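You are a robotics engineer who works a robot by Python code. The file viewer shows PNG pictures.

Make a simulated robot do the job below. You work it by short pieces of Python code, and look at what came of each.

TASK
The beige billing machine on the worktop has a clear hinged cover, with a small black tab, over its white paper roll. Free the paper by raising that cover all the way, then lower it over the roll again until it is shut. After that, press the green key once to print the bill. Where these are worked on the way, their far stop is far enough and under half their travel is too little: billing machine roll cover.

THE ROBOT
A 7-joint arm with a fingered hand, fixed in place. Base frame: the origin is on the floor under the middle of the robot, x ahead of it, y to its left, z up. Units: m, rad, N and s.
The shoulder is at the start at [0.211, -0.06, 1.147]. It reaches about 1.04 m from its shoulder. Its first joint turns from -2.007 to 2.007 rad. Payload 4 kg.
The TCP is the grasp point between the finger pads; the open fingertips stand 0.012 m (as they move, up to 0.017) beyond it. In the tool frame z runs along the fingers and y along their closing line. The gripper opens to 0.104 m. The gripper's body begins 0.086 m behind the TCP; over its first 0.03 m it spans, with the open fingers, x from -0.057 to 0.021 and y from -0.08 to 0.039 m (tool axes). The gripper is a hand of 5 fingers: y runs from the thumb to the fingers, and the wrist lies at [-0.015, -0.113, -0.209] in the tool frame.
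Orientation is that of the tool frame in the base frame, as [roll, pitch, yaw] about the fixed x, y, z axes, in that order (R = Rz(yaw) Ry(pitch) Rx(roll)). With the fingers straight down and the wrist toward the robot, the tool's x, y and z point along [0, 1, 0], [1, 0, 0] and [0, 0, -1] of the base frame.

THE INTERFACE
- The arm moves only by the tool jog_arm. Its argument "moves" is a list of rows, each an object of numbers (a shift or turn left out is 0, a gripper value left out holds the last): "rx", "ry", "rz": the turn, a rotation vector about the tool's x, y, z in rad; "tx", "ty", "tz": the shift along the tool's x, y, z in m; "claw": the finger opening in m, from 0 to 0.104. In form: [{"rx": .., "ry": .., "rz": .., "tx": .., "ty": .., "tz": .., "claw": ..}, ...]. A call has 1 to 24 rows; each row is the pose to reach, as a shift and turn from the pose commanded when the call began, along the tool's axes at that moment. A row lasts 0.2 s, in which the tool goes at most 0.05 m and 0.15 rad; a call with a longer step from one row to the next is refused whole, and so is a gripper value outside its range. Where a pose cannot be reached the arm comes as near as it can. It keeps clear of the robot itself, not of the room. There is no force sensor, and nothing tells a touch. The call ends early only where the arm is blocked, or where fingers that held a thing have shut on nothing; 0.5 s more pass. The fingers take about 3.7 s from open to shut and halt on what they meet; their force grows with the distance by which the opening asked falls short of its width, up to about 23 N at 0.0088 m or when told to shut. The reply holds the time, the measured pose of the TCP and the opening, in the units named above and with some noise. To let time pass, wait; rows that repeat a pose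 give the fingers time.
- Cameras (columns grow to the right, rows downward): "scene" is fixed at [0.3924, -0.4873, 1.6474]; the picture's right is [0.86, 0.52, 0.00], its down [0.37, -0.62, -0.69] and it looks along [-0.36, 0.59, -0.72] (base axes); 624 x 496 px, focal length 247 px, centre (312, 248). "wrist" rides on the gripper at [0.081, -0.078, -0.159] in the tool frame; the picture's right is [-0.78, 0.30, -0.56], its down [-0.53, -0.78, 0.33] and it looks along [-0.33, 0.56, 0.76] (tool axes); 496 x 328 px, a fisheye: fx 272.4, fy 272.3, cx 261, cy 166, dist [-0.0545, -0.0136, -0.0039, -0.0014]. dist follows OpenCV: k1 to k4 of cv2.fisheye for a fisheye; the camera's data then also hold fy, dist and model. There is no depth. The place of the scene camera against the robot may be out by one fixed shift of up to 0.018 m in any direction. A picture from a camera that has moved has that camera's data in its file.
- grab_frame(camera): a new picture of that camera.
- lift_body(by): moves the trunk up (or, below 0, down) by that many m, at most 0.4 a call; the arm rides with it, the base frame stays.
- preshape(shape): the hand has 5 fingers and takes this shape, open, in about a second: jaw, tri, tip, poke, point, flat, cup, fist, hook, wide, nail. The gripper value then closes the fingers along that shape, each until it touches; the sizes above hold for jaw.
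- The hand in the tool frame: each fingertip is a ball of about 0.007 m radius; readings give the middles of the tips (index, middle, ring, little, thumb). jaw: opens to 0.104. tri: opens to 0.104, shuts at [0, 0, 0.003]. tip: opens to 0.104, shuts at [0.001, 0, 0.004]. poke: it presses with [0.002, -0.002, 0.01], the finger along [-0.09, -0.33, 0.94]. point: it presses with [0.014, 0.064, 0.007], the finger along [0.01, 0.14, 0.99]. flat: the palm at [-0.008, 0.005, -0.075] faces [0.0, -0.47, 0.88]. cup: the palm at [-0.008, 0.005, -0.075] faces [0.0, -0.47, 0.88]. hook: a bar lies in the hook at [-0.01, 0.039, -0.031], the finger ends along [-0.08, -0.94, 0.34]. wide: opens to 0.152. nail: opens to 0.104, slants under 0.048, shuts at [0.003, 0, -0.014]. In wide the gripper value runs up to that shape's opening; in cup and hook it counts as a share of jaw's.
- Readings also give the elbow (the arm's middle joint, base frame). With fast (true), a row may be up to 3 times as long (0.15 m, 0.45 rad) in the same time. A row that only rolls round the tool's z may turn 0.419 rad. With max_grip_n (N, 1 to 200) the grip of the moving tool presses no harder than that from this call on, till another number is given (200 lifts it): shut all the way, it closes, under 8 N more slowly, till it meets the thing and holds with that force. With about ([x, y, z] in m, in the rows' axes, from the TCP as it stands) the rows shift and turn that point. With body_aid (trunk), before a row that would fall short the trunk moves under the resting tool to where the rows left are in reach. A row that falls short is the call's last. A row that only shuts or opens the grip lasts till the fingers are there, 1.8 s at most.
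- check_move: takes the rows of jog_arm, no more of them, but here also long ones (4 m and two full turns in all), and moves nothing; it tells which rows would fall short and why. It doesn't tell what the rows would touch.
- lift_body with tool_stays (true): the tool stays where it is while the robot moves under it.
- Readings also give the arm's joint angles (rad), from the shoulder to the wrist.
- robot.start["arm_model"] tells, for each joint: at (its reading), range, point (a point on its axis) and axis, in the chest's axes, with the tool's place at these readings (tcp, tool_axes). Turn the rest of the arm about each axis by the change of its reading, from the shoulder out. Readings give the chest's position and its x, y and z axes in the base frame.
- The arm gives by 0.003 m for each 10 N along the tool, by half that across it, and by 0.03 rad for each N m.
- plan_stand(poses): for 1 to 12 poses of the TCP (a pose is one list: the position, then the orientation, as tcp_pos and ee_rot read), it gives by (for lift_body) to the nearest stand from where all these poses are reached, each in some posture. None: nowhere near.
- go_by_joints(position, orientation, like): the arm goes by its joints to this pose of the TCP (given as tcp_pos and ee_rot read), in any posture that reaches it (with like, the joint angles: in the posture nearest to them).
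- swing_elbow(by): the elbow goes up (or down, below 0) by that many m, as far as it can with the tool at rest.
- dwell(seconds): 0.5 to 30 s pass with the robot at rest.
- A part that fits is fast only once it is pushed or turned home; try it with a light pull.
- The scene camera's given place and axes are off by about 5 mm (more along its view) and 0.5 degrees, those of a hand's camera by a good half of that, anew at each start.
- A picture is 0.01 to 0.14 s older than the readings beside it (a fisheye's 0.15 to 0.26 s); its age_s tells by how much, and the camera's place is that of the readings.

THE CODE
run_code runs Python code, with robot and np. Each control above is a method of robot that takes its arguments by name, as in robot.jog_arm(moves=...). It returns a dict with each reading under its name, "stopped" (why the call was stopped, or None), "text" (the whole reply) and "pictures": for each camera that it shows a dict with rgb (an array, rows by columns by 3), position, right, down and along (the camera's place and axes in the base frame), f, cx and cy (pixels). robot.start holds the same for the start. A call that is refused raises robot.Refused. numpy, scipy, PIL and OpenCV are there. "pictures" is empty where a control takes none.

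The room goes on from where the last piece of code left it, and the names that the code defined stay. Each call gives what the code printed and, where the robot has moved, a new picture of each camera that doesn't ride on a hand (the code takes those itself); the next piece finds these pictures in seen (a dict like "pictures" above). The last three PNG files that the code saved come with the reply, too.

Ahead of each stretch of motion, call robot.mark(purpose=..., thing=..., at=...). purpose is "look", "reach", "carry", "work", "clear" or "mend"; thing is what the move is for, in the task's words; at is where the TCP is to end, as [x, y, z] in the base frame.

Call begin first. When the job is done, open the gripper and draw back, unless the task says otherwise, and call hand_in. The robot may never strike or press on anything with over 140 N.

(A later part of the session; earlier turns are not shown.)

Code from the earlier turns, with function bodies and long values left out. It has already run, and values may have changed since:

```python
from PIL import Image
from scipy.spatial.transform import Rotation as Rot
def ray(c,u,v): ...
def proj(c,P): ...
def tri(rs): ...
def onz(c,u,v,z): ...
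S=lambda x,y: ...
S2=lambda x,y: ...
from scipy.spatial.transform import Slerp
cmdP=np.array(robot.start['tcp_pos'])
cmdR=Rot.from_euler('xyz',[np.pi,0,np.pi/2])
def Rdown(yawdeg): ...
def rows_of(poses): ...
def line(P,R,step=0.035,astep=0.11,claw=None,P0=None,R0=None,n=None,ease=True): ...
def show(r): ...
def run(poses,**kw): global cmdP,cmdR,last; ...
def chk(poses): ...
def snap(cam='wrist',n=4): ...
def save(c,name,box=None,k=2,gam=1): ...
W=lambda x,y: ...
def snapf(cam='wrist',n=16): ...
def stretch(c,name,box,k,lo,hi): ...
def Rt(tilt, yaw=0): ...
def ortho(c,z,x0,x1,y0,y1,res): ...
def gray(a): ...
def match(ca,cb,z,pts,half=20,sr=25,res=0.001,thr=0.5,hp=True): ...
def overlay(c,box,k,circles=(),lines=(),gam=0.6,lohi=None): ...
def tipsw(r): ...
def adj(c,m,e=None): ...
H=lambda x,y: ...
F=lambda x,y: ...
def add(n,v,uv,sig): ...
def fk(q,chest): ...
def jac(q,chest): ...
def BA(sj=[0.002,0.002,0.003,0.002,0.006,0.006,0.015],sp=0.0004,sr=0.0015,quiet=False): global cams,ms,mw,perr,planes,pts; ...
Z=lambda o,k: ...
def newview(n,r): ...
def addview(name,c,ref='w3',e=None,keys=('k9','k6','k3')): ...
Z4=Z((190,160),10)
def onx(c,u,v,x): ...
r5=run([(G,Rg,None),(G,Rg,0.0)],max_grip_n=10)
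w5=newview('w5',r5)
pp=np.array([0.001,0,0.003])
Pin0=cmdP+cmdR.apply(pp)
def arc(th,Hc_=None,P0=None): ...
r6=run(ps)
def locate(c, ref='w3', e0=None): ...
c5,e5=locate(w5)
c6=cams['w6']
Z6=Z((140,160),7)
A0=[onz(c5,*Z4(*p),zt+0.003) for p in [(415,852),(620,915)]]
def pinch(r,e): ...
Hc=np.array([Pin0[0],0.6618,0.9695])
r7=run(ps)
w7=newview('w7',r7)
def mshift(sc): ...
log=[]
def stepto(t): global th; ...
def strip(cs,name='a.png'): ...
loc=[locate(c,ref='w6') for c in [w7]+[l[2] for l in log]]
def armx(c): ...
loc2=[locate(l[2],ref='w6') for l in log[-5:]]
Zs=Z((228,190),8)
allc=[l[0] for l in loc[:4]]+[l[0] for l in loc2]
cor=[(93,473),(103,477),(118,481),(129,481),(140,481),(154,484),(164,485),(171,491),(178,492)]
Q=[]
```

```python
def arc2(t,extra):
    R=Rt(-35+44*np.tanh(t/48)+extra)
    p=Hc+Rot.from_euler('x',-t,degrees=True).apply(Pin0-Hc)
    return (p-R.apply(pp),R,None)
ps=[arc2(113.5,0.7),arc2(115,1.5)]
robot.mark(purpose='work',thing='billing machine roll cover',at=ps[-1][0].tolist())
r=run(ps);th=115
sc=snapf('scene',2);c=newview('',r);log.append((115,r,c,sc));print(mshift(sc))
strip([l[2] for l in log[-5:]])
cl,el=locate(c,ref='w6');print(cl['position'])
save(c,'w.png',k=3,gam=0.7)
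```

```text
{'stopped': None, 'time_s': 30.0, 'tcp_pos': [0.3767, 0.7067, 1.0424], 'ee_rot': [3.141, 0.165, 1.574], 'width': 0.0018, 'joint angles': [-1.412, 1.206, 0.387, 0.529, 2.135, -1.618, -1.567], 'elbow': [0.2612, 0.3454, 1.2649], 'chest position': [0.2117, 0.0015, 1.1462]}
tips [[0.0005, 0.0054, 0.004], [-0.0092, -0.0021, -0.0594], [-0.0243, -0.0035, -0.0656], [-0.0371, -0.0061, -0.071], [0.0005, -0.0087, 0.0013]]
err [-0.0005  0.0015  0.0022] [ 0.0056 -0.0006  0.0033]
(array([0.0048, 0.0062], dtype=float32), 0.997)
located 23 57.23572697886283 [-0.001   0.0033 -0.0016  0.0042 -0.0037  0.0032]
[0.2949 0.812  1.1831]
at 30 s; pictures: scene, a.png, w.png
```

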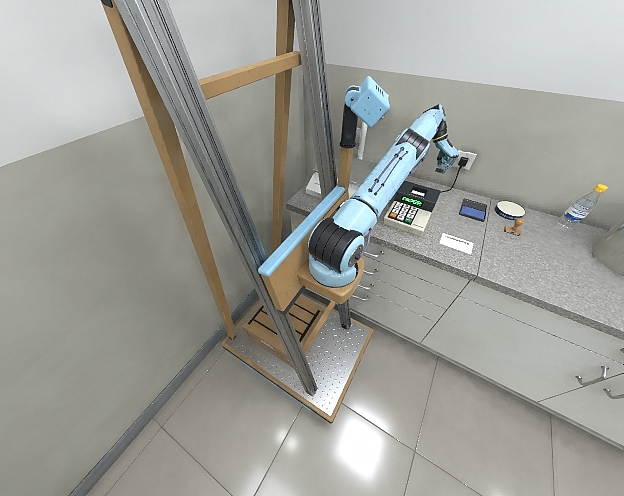

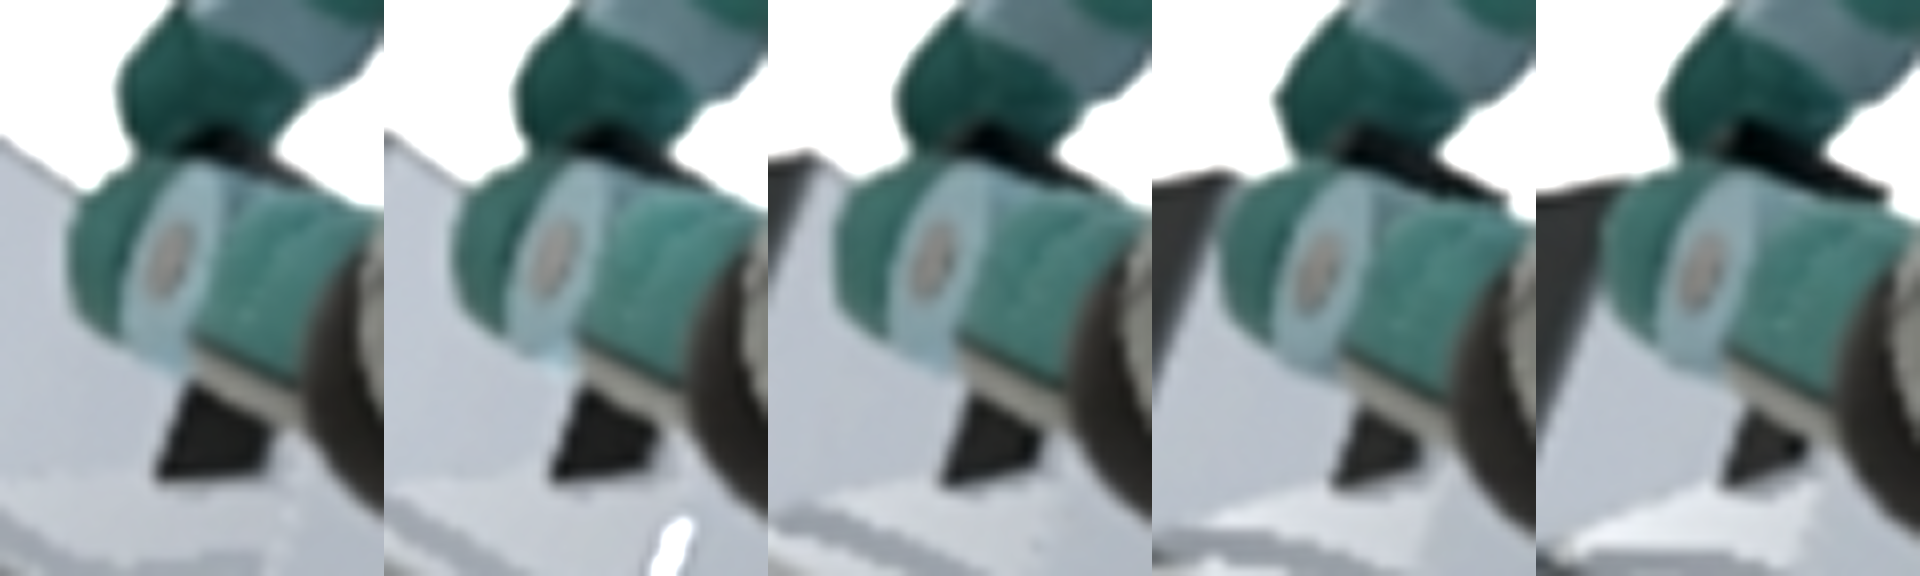

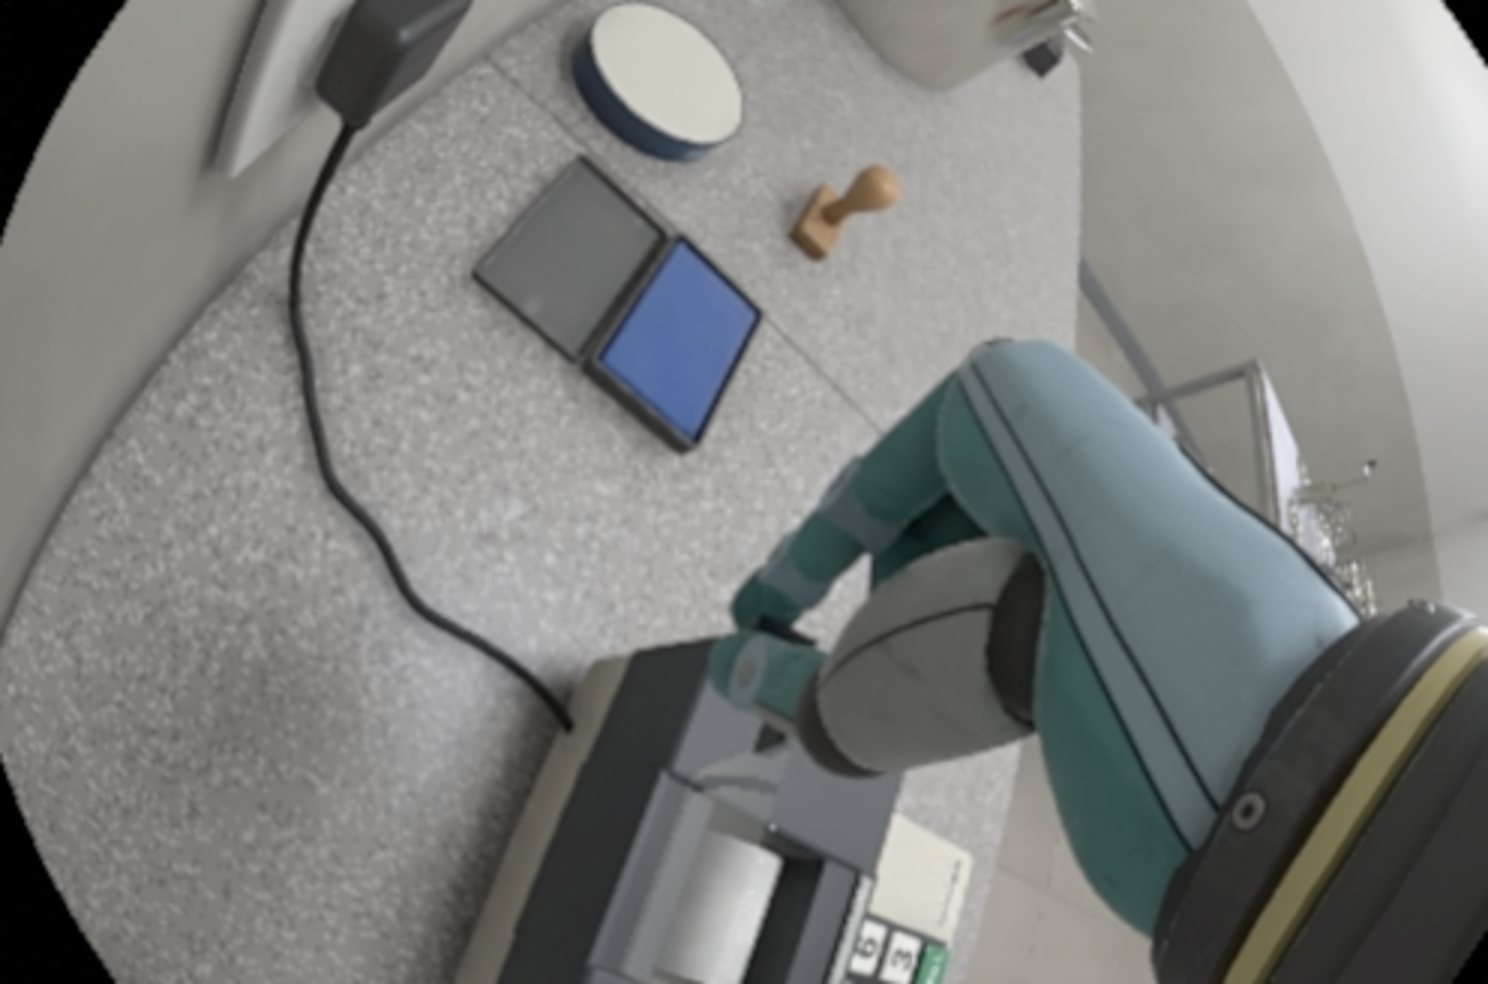

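```python
alle=[l[1] for l in loc[:4]]+[l[1] for l in loc2]+[el];allc2=allc+[cl];cor2=cor+[(184,492)]
rs=[r7]+[l[1] for l in log]
def rel(c,e,r,p):
    pin=pinch(r,e)
    q=onx(c,*p,pin[0]-0.0242)
    h=np.array([0.666,0.9635]);a=np.arctan2(q[2]-h[1],h[0]-q[1])
    d=Rot.from_euler('x',a).apply(pin-q)
    return round(np.degrees(a),1),round(np.linalg.norm(q[1:]-h),4),'pinch: out',round(-d[1],4),'up',round(d[2],4),pin
print(0,rel(c5,e5,r5,Z4(415,852)));print(35,rel(c6,perr['w6'],r6,Z6(645,605)))
for t,c_,e,r_,p in zip([72]+[l[0] for l in log],allc2,alle,rs,cor2):print(t,rel(c_,e,r_,Zs(*p)))
chk([arc2(t,1.5+(t-115)*.15) for t in (119,123,127,131,135,140)])
```

```text
0 (np.float64(1.5), np.float64(0.075), 'pinch: out', np.float64(0.0081), 'up', np.float64(0.0154), array([0.3756, 0.5833, 0.981 ]))
35 (np.float64(36.1), np.float64(0.075), 'pinch: out', np.float64(0.0079), 'up', np.float64(0.0127), array([0.3752, 0.6065, 1.0226]))
72 (np.float64(72.4), np.float64(0.0771), 'pinch: out', np.float64(0.007), 'up', np.float64(0.0113), array([0.3743, 0.6513, 1.047 ]))
78 (np.float64(74.6), np.float64(0.0743), 'pinch: out', np.float64(0.0072), 'up', np.float64(0.0153), array([0.3754, 0.6591, 1.0462]))
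84 (np.float64(82.1), np.float64(0.075), 'pinch: out', np.float64(0.0101), 'up', np.float64(0.0145), array([0.375 , 0.6688, 1.0498]))
90 (np.float64(88.2), np.float64(0.0765), 'pinch: out', np.float64(0.0093), 'up', np.float64(0.0127), array([0.3745, 0.676 , 1.0496]))
95 (np.float64(93.0), np.float64(0.0768), 'pinch: out', np.float64(0.0079), 'up', np.float64(0.0126), array([0.3747, 0.6831, 1.0474]))
99.5 (np.float64(97.9), np.float64(0.0755), 'pinch: out', np.float64(0.0085), 'up', np.float64(0.0132), array([0.375 , 0.6906, 1.0449]))
104 (np.float64(98.8), np.float64(0.0708), 'pinch: out', np.float64(0.013), 'up', np.float64(0.0177), array([0.3764, 0.6963, 1.0436]))
108 (np.float64(104.1), np.float64(0.0696), 'pinch: out', np.float64(0.0147), 'up', np.float64(0.0176), array([0.3765, 0.7035, 1.0409]))
112 (np.float64(110.2), np.float64(0.0781), 'pinch: out', np.float64(0.0066), 'up', np.float64(0.0103), array([0.3742, 0.705 , 1.0395]))
115 (np.float64(112.9), np.float64(0.0781), 'pinch: out', np.float64(0.0078), 'up', np.float64(0.0116), array([0.3741, 0.7101, 1.0381]))
would fall short: row 3, 4, 5, 6 (row 3: the arm is stretched; short by 0.008 m and 0.017 rad; no clear posture reaches the last pose from here; it does with the tool turned by [0.524, 0.0, 0.0] rad about the base axes; with body_aid the robot looks for a place from which the rows are in reach)
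fingertips at the last pose, as now bent (base frame): [[0.382, 0.73, 1.013], [0.373, 0.736, 1.076], [0.372, 0.722, 1.087], [0.37, 0.711, 1.094], [0.368, 0.731, 1.014]]
at 30 s; pictures: scene
```

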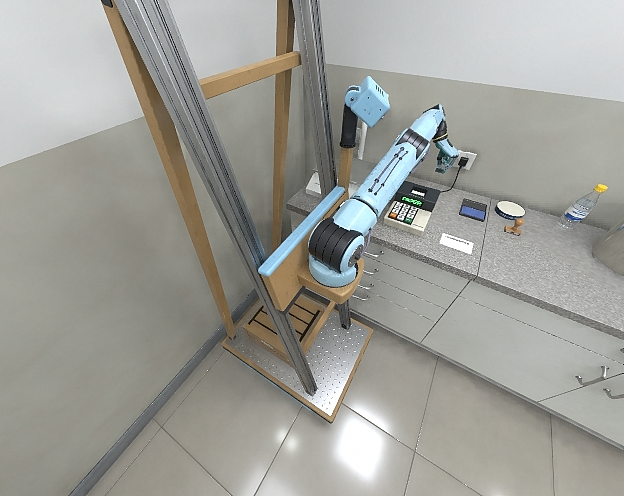

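```python
def edge(c):
    g=c['fl'][245:248,244:258].mean(2).mean(0);mid=(g[0]+g.min())/2;i=np.argmax(g<mid)
    return 244+i-1+(g[i-1]-mid)/(g[i-1]-g[i])
print([round(float(edge(l[2])),2) for l in log])
robot.mark(purpose='work',thing='billing machine roll cover',at=arc2(121,1.5)[0].tolist())
for t in (118,121):
    r=run([arc2((th+t)/2,1.4),arc2(t,1.3)]);th=t
    sc=snapf('scene',2);c=newview('',r);log.append((t,r,c,sc));m=mshift(sc);d=edge(c)-edge(log[-2][2]);print(m,d)
    cl,el=locate(c,ref='w6');print(cl['position'],pinch(r,el));allc2.append(cl);alle.append(el)
    if d>1.2 or np.linalg.norm(m[0])>0.1 or r['tcp_pos'][1]-cmdP[1]<0 or r['stopped'] or r['fingertips'][0][0]<-0.0005:break
strip([l[2] for l in log[-5:]])
save(c,'w.png',k=3,gam=0.7)
```

```text
[255.2, 244.63, 244.97, 246.3, 247.87, 249.26, 250.22, 251.34, 251.84]
{'stopped': None, 'time_s': 30.9, 'tcp_pos': [0.3769, 0.7073, 1.0416], 'ee_rot': [3.14, 0.167, 1.572], 'width': 0.0018, 'joint angles': [-1.421, 1.229, 0.387, 0.485, 2.131, -1.632, -1.585], 'elbow': [0.2586, 0.3487, 1.2571], 'chest position': [0.2116, 0.0011, 1.1462]}
tips [[0.0005, 0.0054, 0.004], [-0.0092, -0.0021, -0.0594], [-0.0243, -0.0035, -0.0656], [-0.0371, -0.0061, -0.071], [-0.0012, -0.0064, 0.0017]]
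err [-0.0003 -0.0013  0.0038] [ 0.0016 -0.0016  0.0015]
(array([ 0.0063, -0.0249], dtype=float32), 0.997) 3.0195146203041077
located 22 53.57122441511347 [-0.0005  0.0023 -0.0012  0.0006 -0.0032  0.0027]
[0.2947 0.8148 1.1813] [0.3759 0.7088 1.0376]
at 31 s; pictures: scene, a.png, w.png
```

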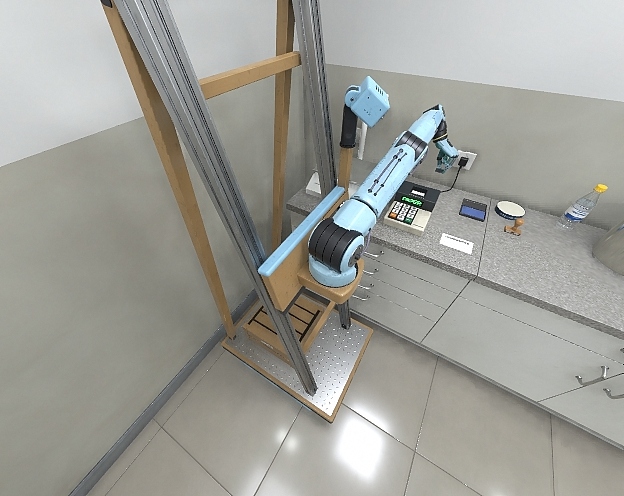

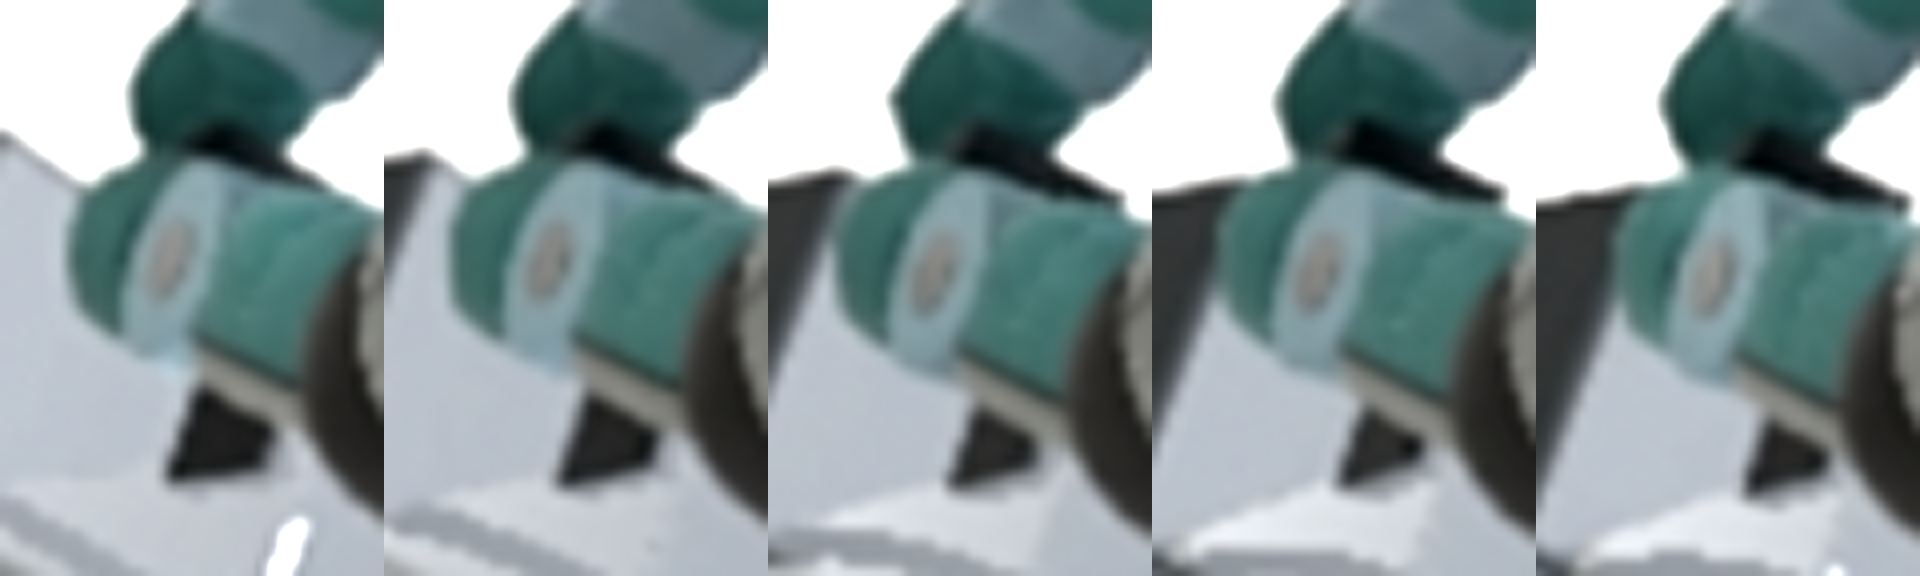

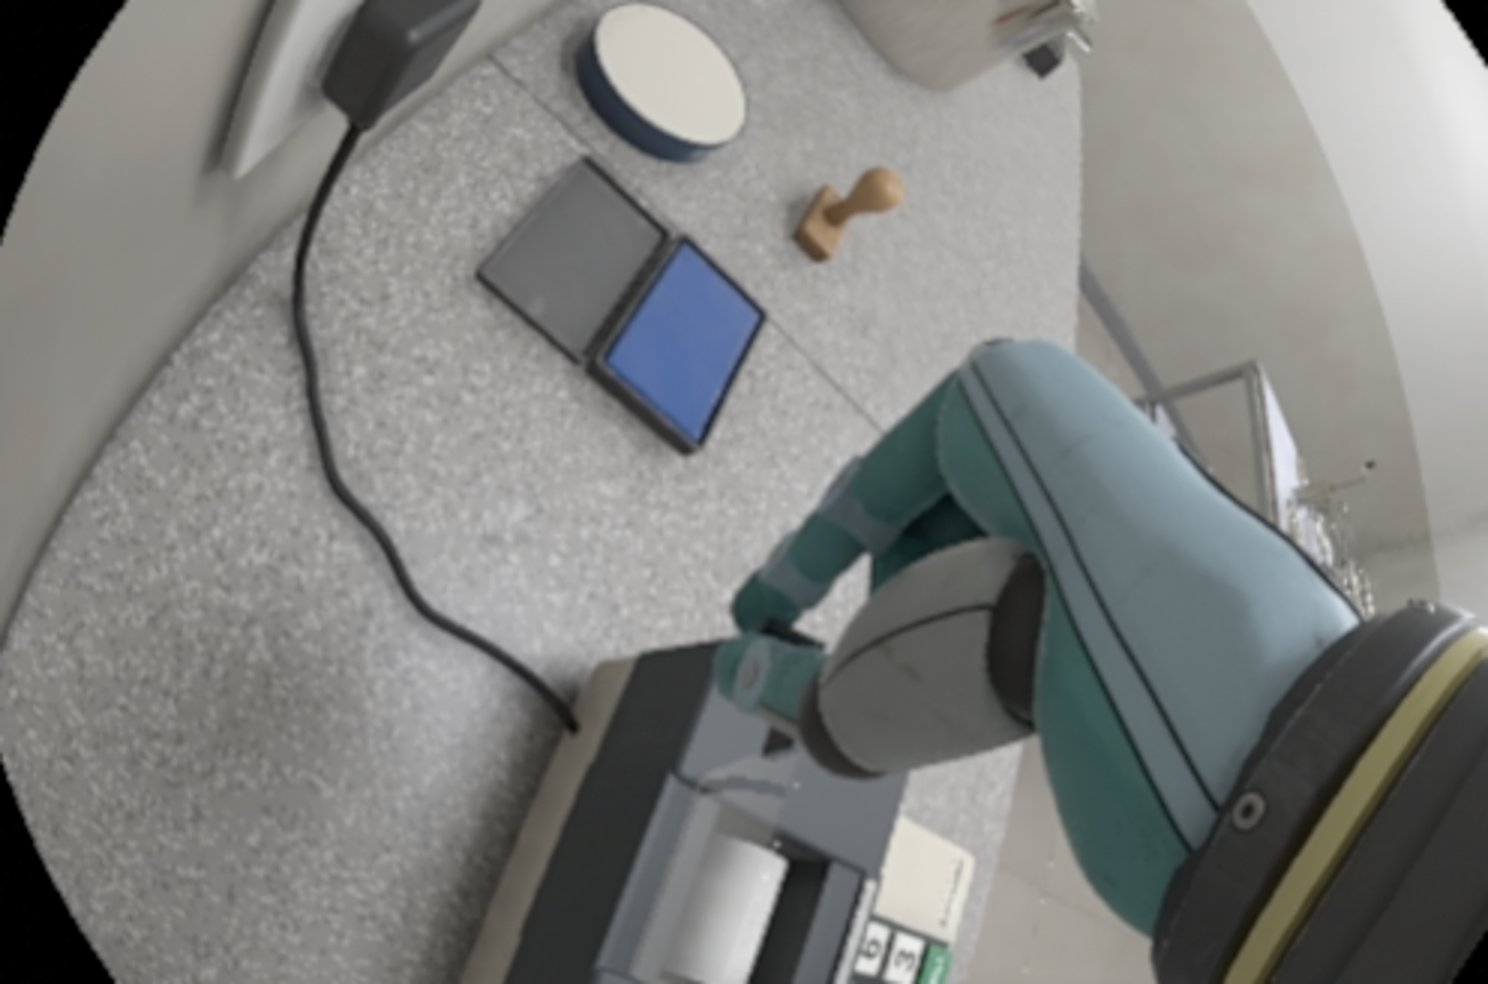

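```python
ts=[115,110,104,97,90,83,76,69,62,55,48,41,34,28,22,17,12,8,4.5,2,0,-1.2]
ps=[arc2(t,1.3*max(0,(t-90)/28)) for t in ts]
robot.mark(purpose='work',thing='billing machine roll cover',at=ps[-1][0].tolist())
r8=run(ps)
w8=newview('w8',r8);save(w8,'w.png',k=3,gam=0.7)
Image.fromarray(np.hstack([stretch(c,None,(140,180,290,328),6,5,90) for c in (w5,w8)])).save('a.png')
s8=snapf('scene',6);save(s8,'s.png',box=(370,140,470,240),k=8,gam=.7);print(mshift(s8))
```

```text
{'stopped': None, 'time_s': 35.7, 'tcp_pos': [0.3761, 0.5813, 0.9832], 'ee_rot': [-3.136, -0.633, 1.569], 'width': 0.0002, 'joint angles': [-1.344, 0.67, 0.157, 1.984, 1.269, -0.689, 0.208], 'elbow': [0.2707, 0.2288, 1.4564], 'chest position': [0.2119, 0.0013, 1.1458]}
tips [[0.0005, 0.0054, 0.004], [-0.0092, -0.0021, -0.0594], [-0.0243, -0.0035, -0.0656], [-0.0371, -0.0061, -0.071], [0.0006, -0.0077, 0.0029]]
err [-0.0011  0.002   0.0023] [0.0029 0.0045 0.0015]
(array([-0.0231,  0.1137], dtype=float32), 0.951)
at 36 s; pictures: scene, w.png, a.png, s.png
```

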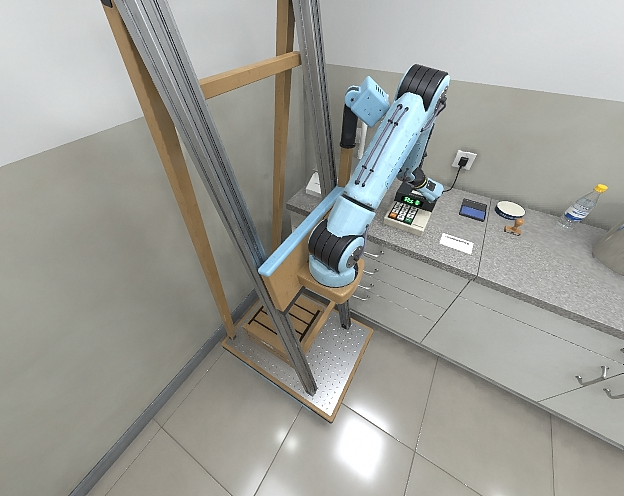

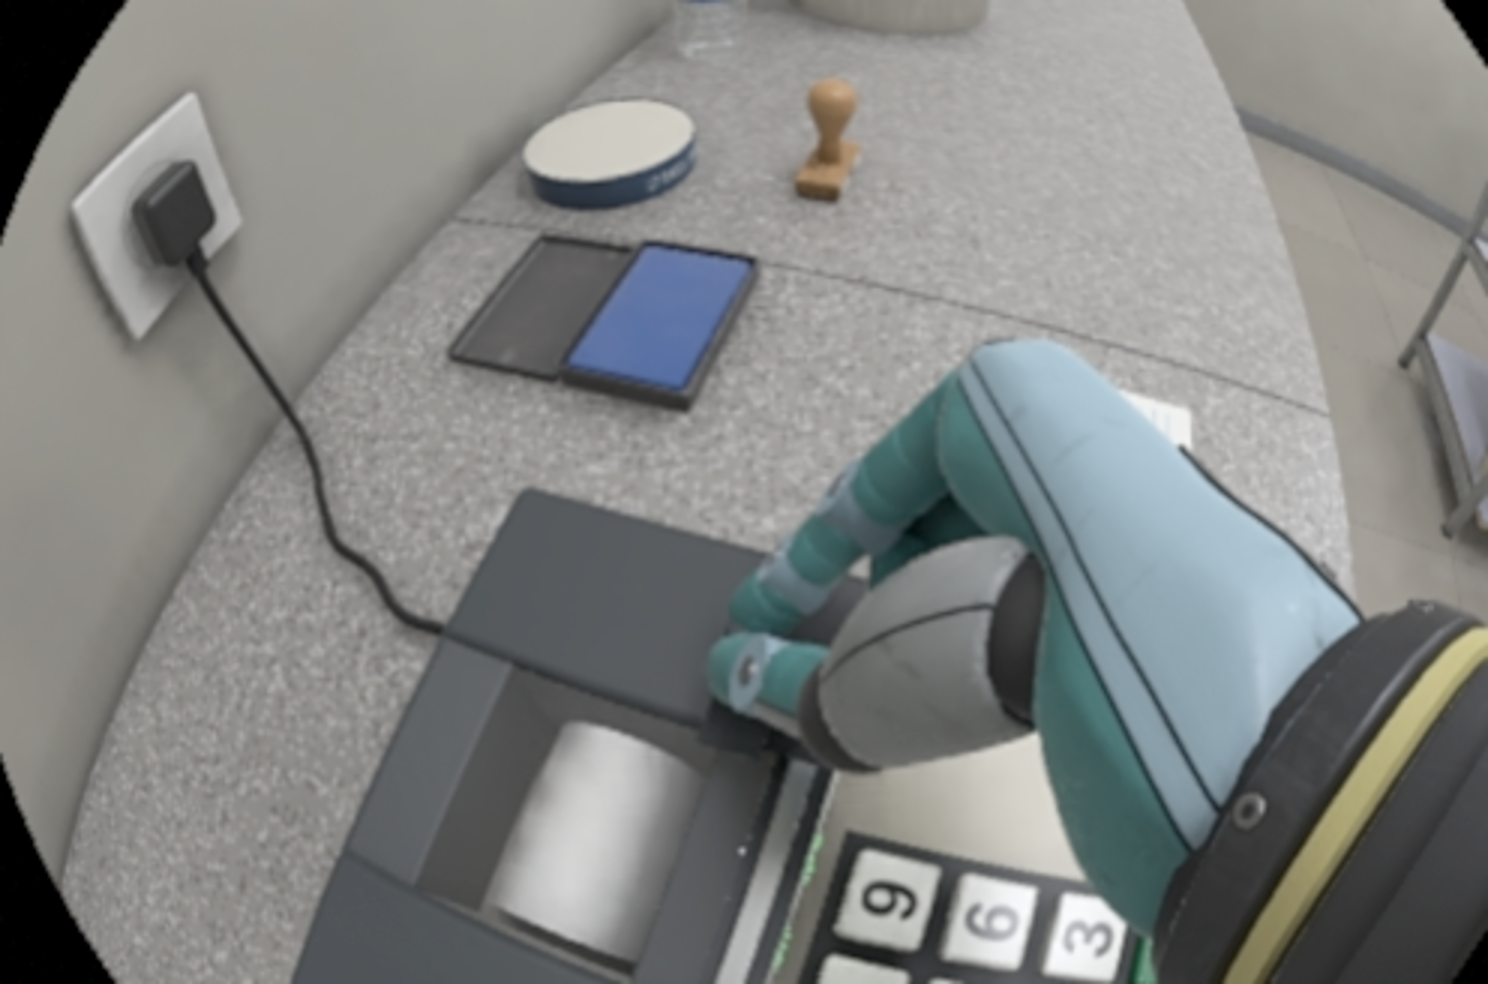

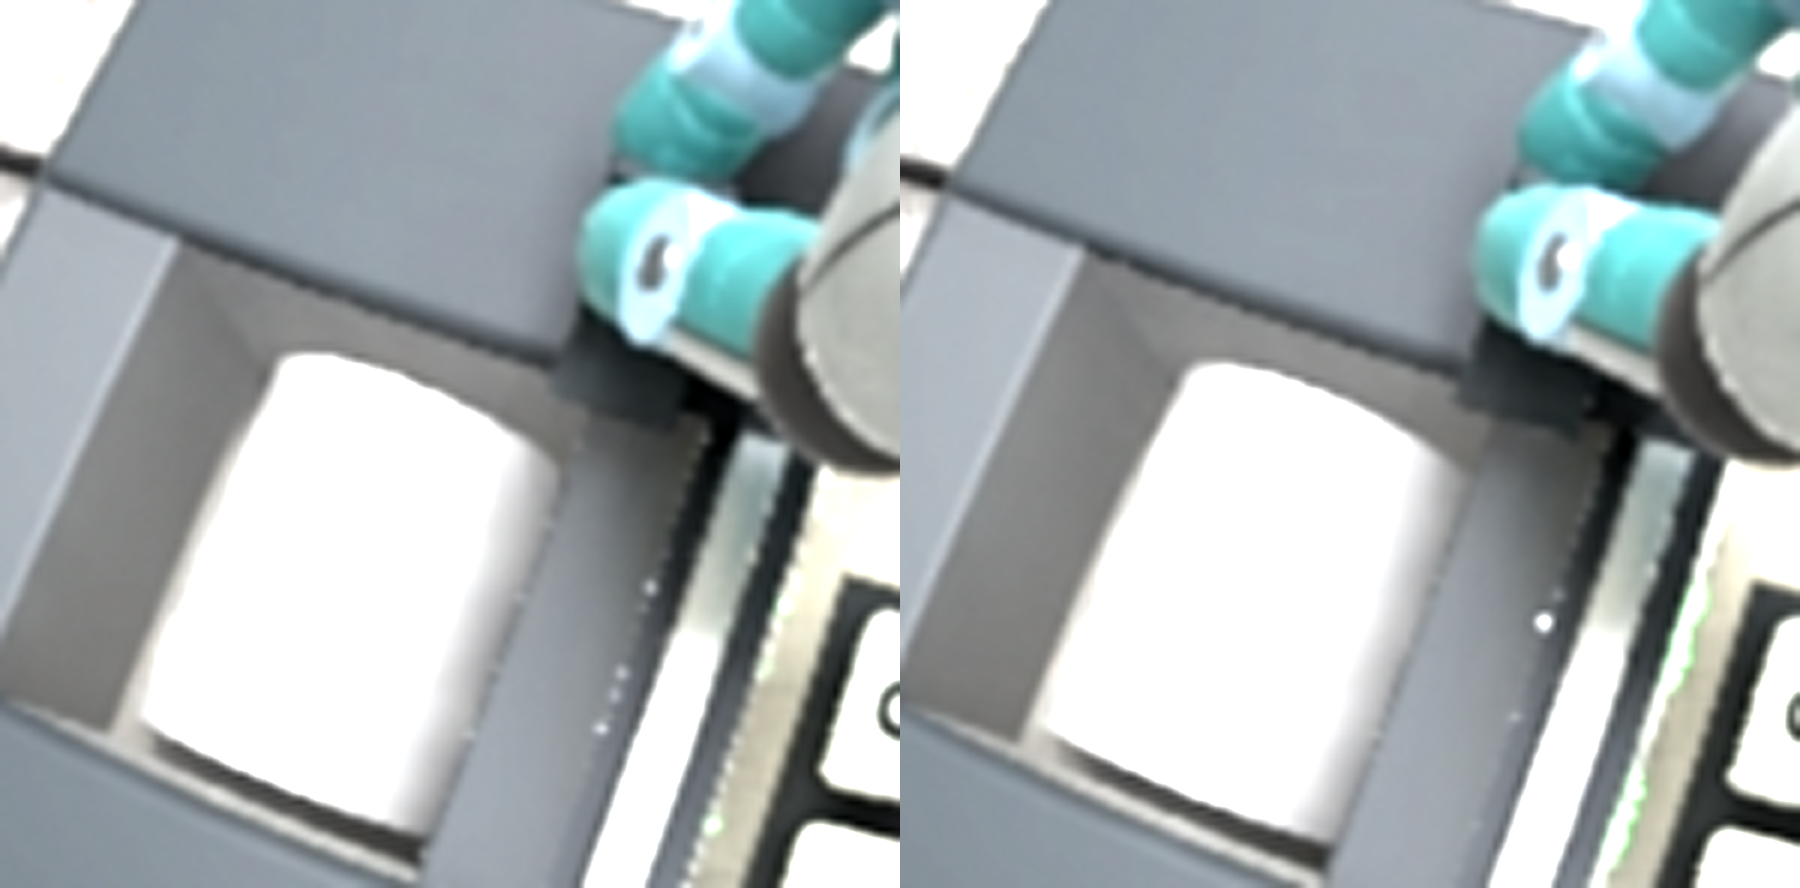

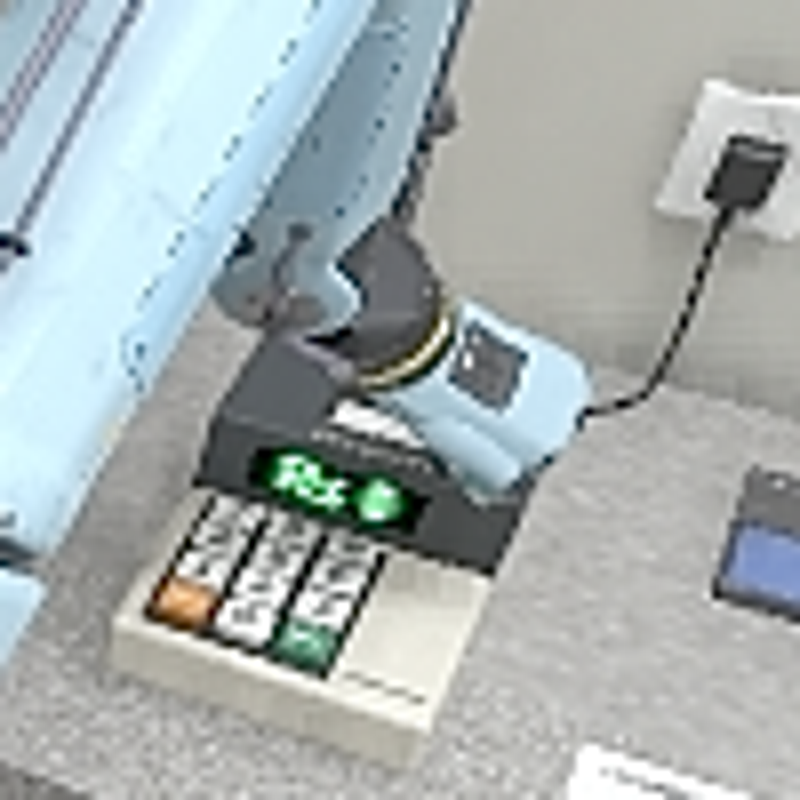

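```python
Rk=Rt(-12);hov=np.array([0.335,0.437,0.985])
P0=cmdP.copy();R0=cmdR
ctrl=np.array([P0,P0+[0,-0.015,0.05],[0.35,0.49,1.03],hov]);sl=Slerp([0,1],Rot.concatenate([R0,Rk]))
ps=[]
for u in [0.06,0.15,0.27,0.4,0.53,0.66,0.78,0.88,0.96,1]:
    b=np.array([(1-u)**3,3*u*(1-u)**2,3*u*u*(1-u),u**3]);ps.append((b@ctrl,sl(3*u*u-2*u**3),0.02))
t=robot.check_move(moves=rows_of(ps))['text'];print(t)
assert t.startswith('every row')
robot.mark(purpose='clear',thing='black tab of the roll cover',at=P0.tolist())
r=run([(P0,R0,0.02)])
assert r['width']>0.012
robot.mark(purpose='reach',thing='green key',at=hov.tolist())
run(ps)
r9=robot.preshape(shape='poke');show(r9)
w9=newview('w9',r9);save(w9,'w.png',k=3,gam=0.7)
s9=snapf('scene',6);save(s9,'s.png',box=(370,140,470,240),k=8,gam=.7)
```

```text
every row is in reach
fingertips at the last pose, as now bent (base frame): [[0.34, 0.439, 0.983], [0.331, 0.416, 1.042], [0.33, 0.399, 1.046], [0.328, 0.386, 1.048], [0.326, 0.439, 0.984]]
{'stopped': None, 'time_s': 37.6, 'tcp_pos': [0.3755, 0.5801, 0.982], 'ee_rot': [-3.137, -0.629, 1.57], 'width': 0.0243, 'joint angles': [-1.342, 0.668, 0.159, 1.986, 1.272, -0.689, 0.202], 'elbow': [0.2707, 0.2288, 1.4564], 'chest position': [0.2118, 0.0012, 1.1458]}
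tips [[0.0, 0.018, 0.0039], [-0.0079, -0.0043, -0.0495], [-0.0245, -0.0073, -0.0557], [-0.0361, -0.0075, -0.0619], [-0.0007, -0.0201, 0.0025]]
err [-0.0017  0.0008  0.0011] [-0.0011  0.0037  0.0019]
{'stopped': None, 'time_s': 40.1, 'tcp_pos': [0.3342, 0.4368, 0.9863], 'ee_rot': [3.141, -0.213, 1.572], 'width': 0.0235, 'joint angles': [-1.342, 0.49, 0.248, 2.19, 1.81, -0.785, -0.379], 'elbow': [0.2561, 0.1682, 1.5058], 'chest position': [0.2115, 0.0012, 1.1466]}
tips [[0.0, 0.018, 0.0039], [-0.0081, -0.0031, -0.0487], [-0.025, -0.0079, -0.0551], [-0.0361, -0.0075, -0.0619], [-0.0002, -0.0188, 0.0027]]
err [-0.0008 -0.0002  0.0013] [ 0.0036 -0.0006  0.0011]
{'stopped': None, 'time_s': 41.7, 'tcp_pos': [0.3341, 0.437, 0.9864], 'ee_rot': [3.141, -0.211, 1.572], 'width': 0.0001, 'joint angles': [-1.342, 0.49, 0.25, 2.189, 1.812, -0.785, -0.38], 'elbow': [0.2561, 0.1682, 1.5058], 'chest position': [0.2115, 0.0012, 1.1466]}
tips [[0.0017, 0.0074, 0.0052], [-0.0089, -0.0035, -0.042], [-0.025, -0.0077, -0.0501], [-0.0389, -0.0094, -0.0554], [0.0113, 0.0002, -0.0404]]
at 42 s; pictures: scene, w.png, s.png
```

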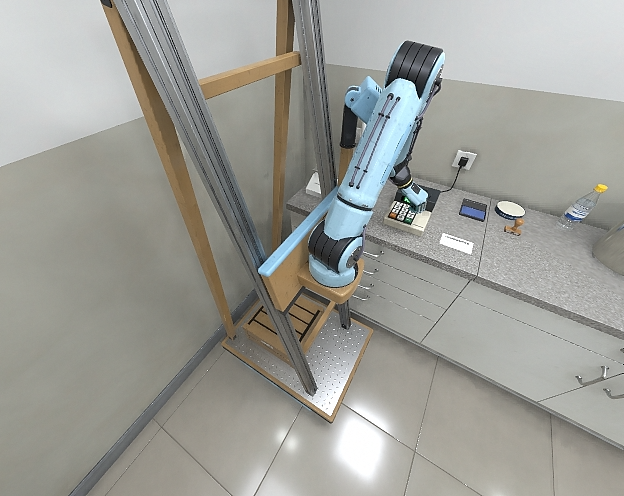

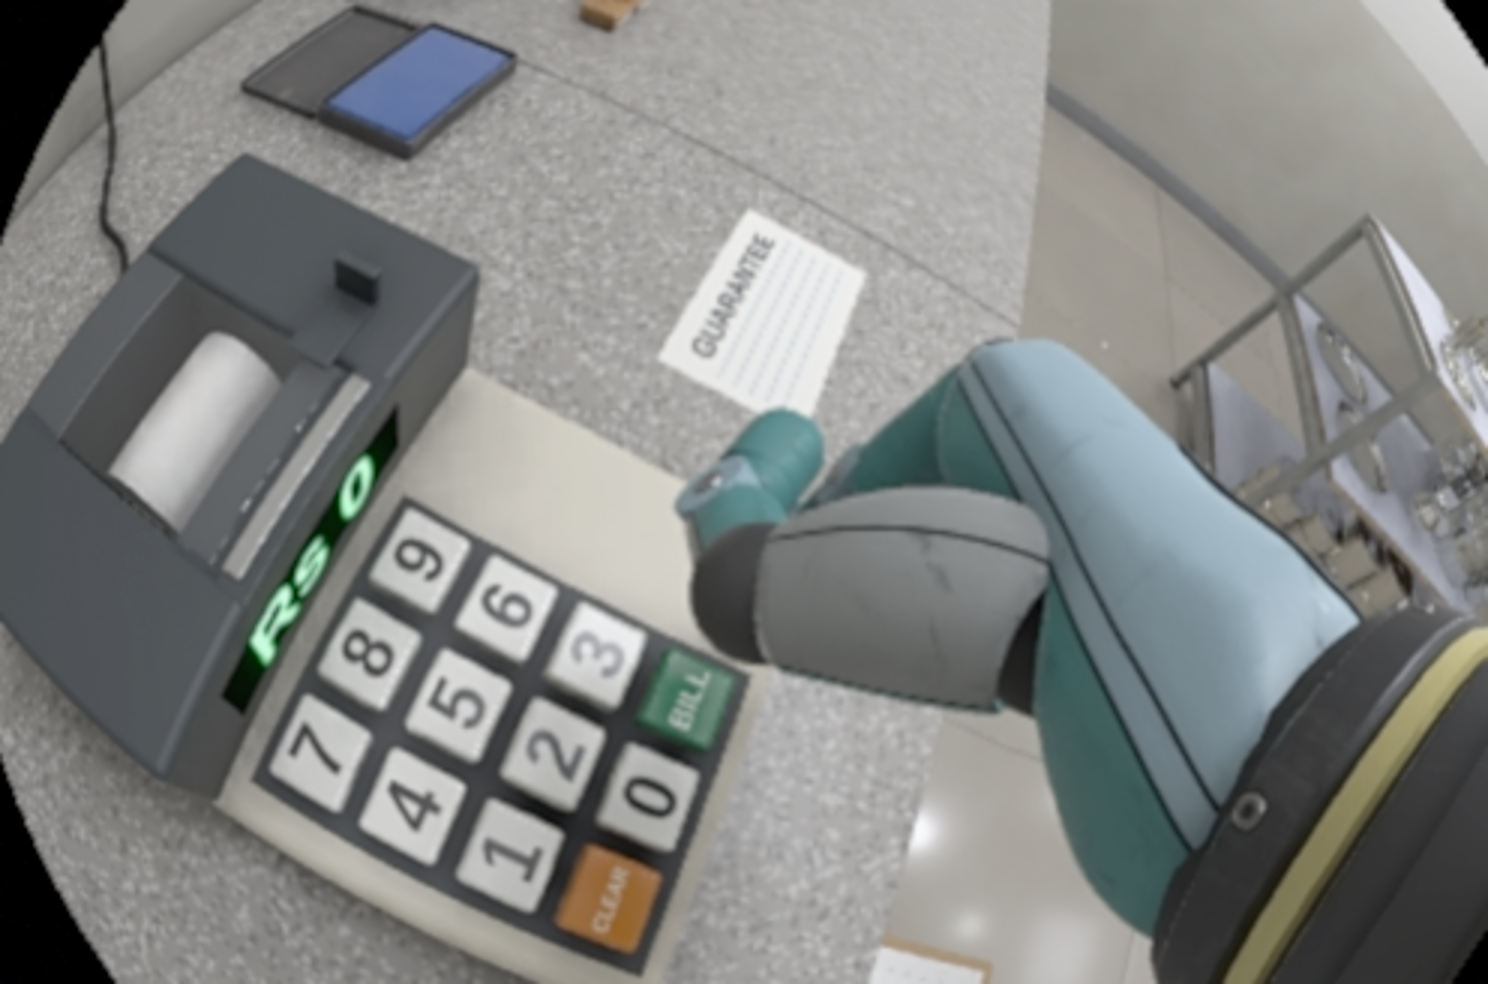

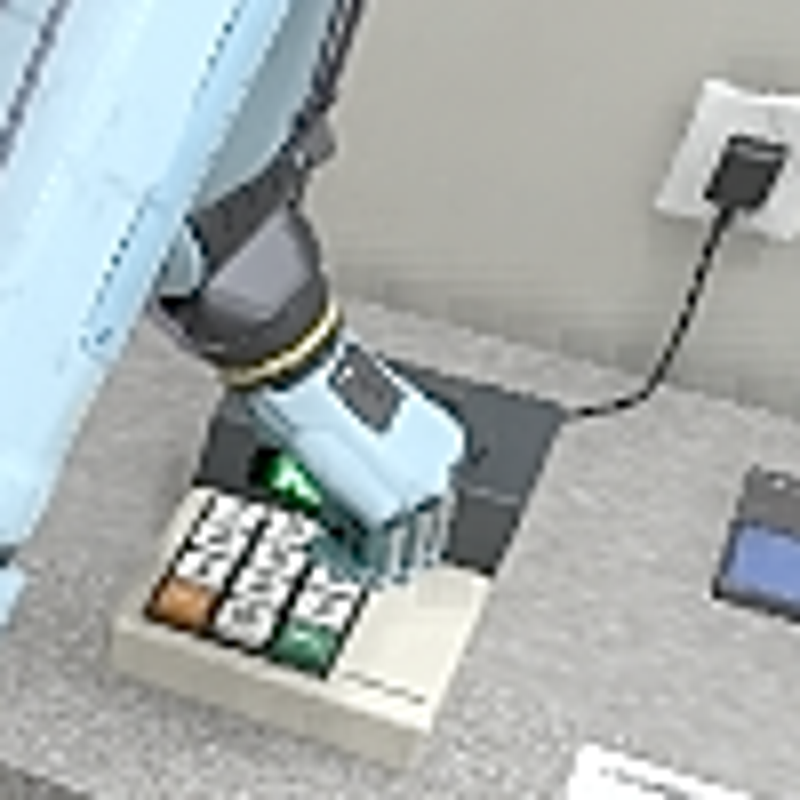

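```python
addview('w9',w9,ref='w3',e=np.zeros(6))
for n,a in dict(topBR=(243,151),topFR=(480,266),topFL=(160,776),green=(689,699),orange=(610,898),cBL=(657,356),cBR=(751,208),cFR=(866,273),padFL=(407,159),padBL=(240,87),padFR=(518,56),seamF=(1020,329)).items():add(n,'w9',W(*a),.7)
BA()
c9=cams['w9']
g=np.mean([onz(c9,*W(*p),planes[2]) for p in [(670,647),(738,677),(707,750),(638,720)]],0);print(g,'reading frame',g-perr['w9'][:3])
print(tipsw(r9))
a0=np.array(A0[0]);print('tab foot now',onz(c9,*W(337,288),planes[1]+.003),onz(c9,*W(372,305),planes[1]+.003),'before',[onz(cams['w4'],*Z4(*p),planes[1]+0.003) for p in [(548,597),(735,645)]])
Image.fromarray(overlay(c9,(60,60,170,160),9,lines=[[pts['tabF'],pts['tabB']]],lohi=(5,90))).save('a.png')
```

```text
matches 13
cost 103.53227839551522 405
mw [ 0.0009  0.0029  0.0006 -0.0033  0.0061 -0.0041] [0.0006 0.0006 0.0013 0.0025 0.0027 0.0039]
ms [ 0.0034  0.013  -0.0059 -0.0138 -0.0032  0.0097]
[[ 0.0002 -0.0017 -0.0002  0.0007  0.0019 -0.009 ]
 [ 0.0001 -0.0001 -0.0004  0.0006 -0.0014  0.0033]
 [ 0.0016  0.0009  0.0006 -0.0127 -0.0139  0.0246]
 [-0.0012 -0.0024  0.0021 -0.0046 -0.002   0.0003]
 [-0.0014 -0.     -0.0008 -0.0048 -0.001   0.0011]
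 [-0.0009  0.0015 -0.0019  0.0043  0.0024  0.0085]
 [-0.0016  0.0014 -0.0002 -0.0011  0.0005  0.0041]]
planes [0.8656 0.963  0.9206] [0.0019 0.0019 0.0018]
topFR [0.4086 0.5578 0.9631] [0.0013 0.0009 0.0019] [1.2, 0.3, 0.5, 0.5, 0.6]
topBR [0.4089 0.6697 0.9629] [0.0015 0.0011 0.0019] [0.6, 0.6, 0.5, 0.7, 0.5, 0.8, 0.3]
topBL [0.2326 0.6687 0.963 ] [0.0016 0.0013 0.0019] [0.3, 0.4, 0.2, 0.3]
tab [0.3754 0.5815 0.9826] [0.0017 0.0019 0.0051] [0.4, 0.4]
green [0.3324 0.4366 0.9206] [0.0012 0.0009 0.0018] [0.5, 0.3, 0.1, 0.5]
k9 [0.3329 0.5305 0.9206] [0.0011 0.0007 0.0018] [0.1, 0.1, 0.1, 0.0]
topFL [0.2317 0.5572 0.963 ] [0.0014 0.001  0.0019] [0.5, 0.5, 0.3]
tabF [0.3771 0.5753 0.9791] [0.0013 0.0008 0.0023] [0.1, 0.1, 0.7, 0.5]
tabB [0.3765 0.5904 0.9802] [0.0014 0.001  0.0026] [0.7, 0.7, 0.4, 0.1]
[0.332  0.4369 0.9206] reading frame [0.3336 0.4356 0.9208]
[[0.3415 0.4398 0.9817]
 [0.3306 0.4195 1.0256]
 [0.3264 0.4021 1.0301]
 [0.3247 0.3873 1.0324]
 [0.3343 0.4396 1.0283]]
tab foot now [0.3751 0.59   0.966 ] [0.3757 0.5762 0.966 ] before [array([0.3743, 0.5903, 0.966 ]), array([0.3749, 0.5757, 0.966 ])]
at 42 s; pictures: a.png
```

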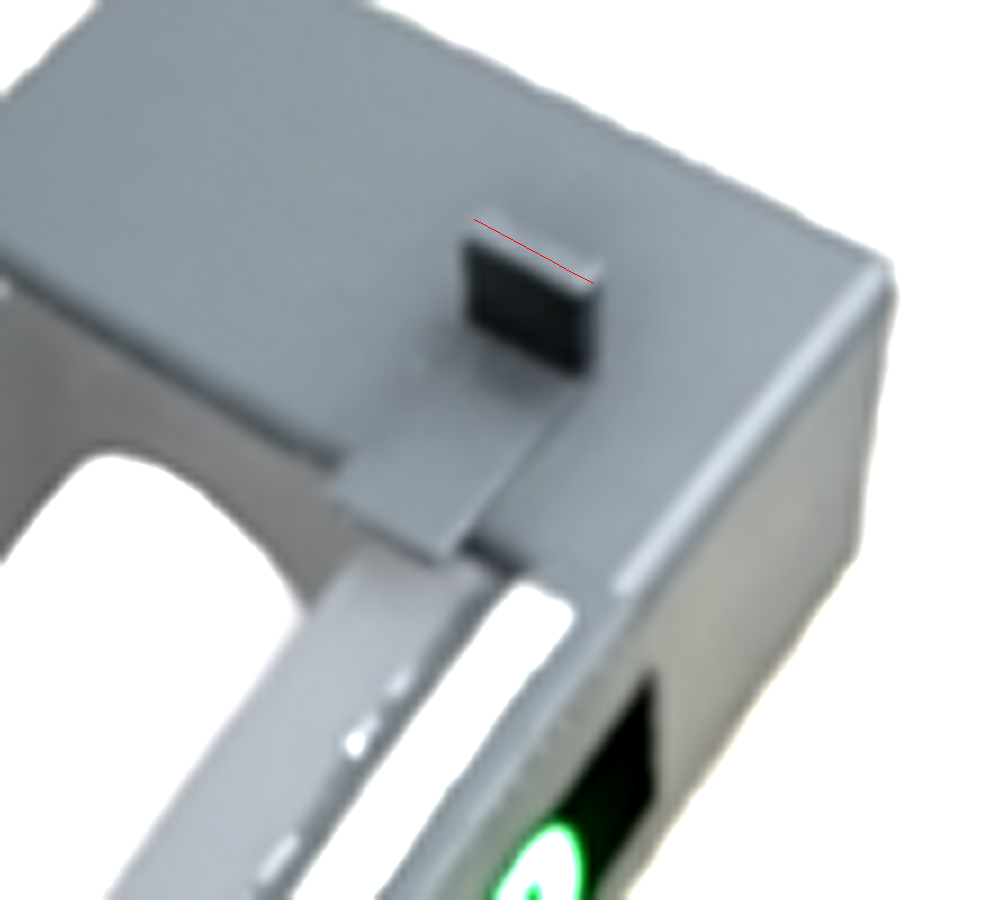

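```python
K=np.array([0.3288,0.432,0.943])
robot.mark(purpose='reach',thing='green key',at=K.tolist())
r10=run(line(K,Rk,step=0.012),max_grip_n=200)
print(tipsw(r10)[0])
w10=newview('w10',r10);save(w10,'w.png',k=3,gam=0.7)
s10=snapf('scene',6);save(s10,'s.png',box=(380,185,440,240),k=14,gam=.7)
```

```text
{'stopped': None, 'time_s': 43.0, 'tcp_pos': [0.328, 0.4307, 0.9452], 'ee_rot': [3.141, -0.213, 1.573], 'width': 0.0001, 'joint angles': [-1.37, 0.576, 0.23, 2.213, 1.698, -0.775, -0.225], 'elbow': [0.2561, 0.2008, 1.4802], 'chest position': [0.2115, 0.0012, 1.1466]}
tips [[0.0032, 0.0008, 0.0032], [-0.0092, -0.0046, -0.0466], [-0.0253, -0.0069, -0.0553], [-0.0372, -0.0078, -0.0618], [0.0062, -0.0031, -0.0416]]
err [-0.0008 -0.0013  0.0022] [ 0.0036 -0.0006  0.0021]
[0.3288 0.4345 0.9427]
at 43 s; pictures: scene, w.png, s.png
```

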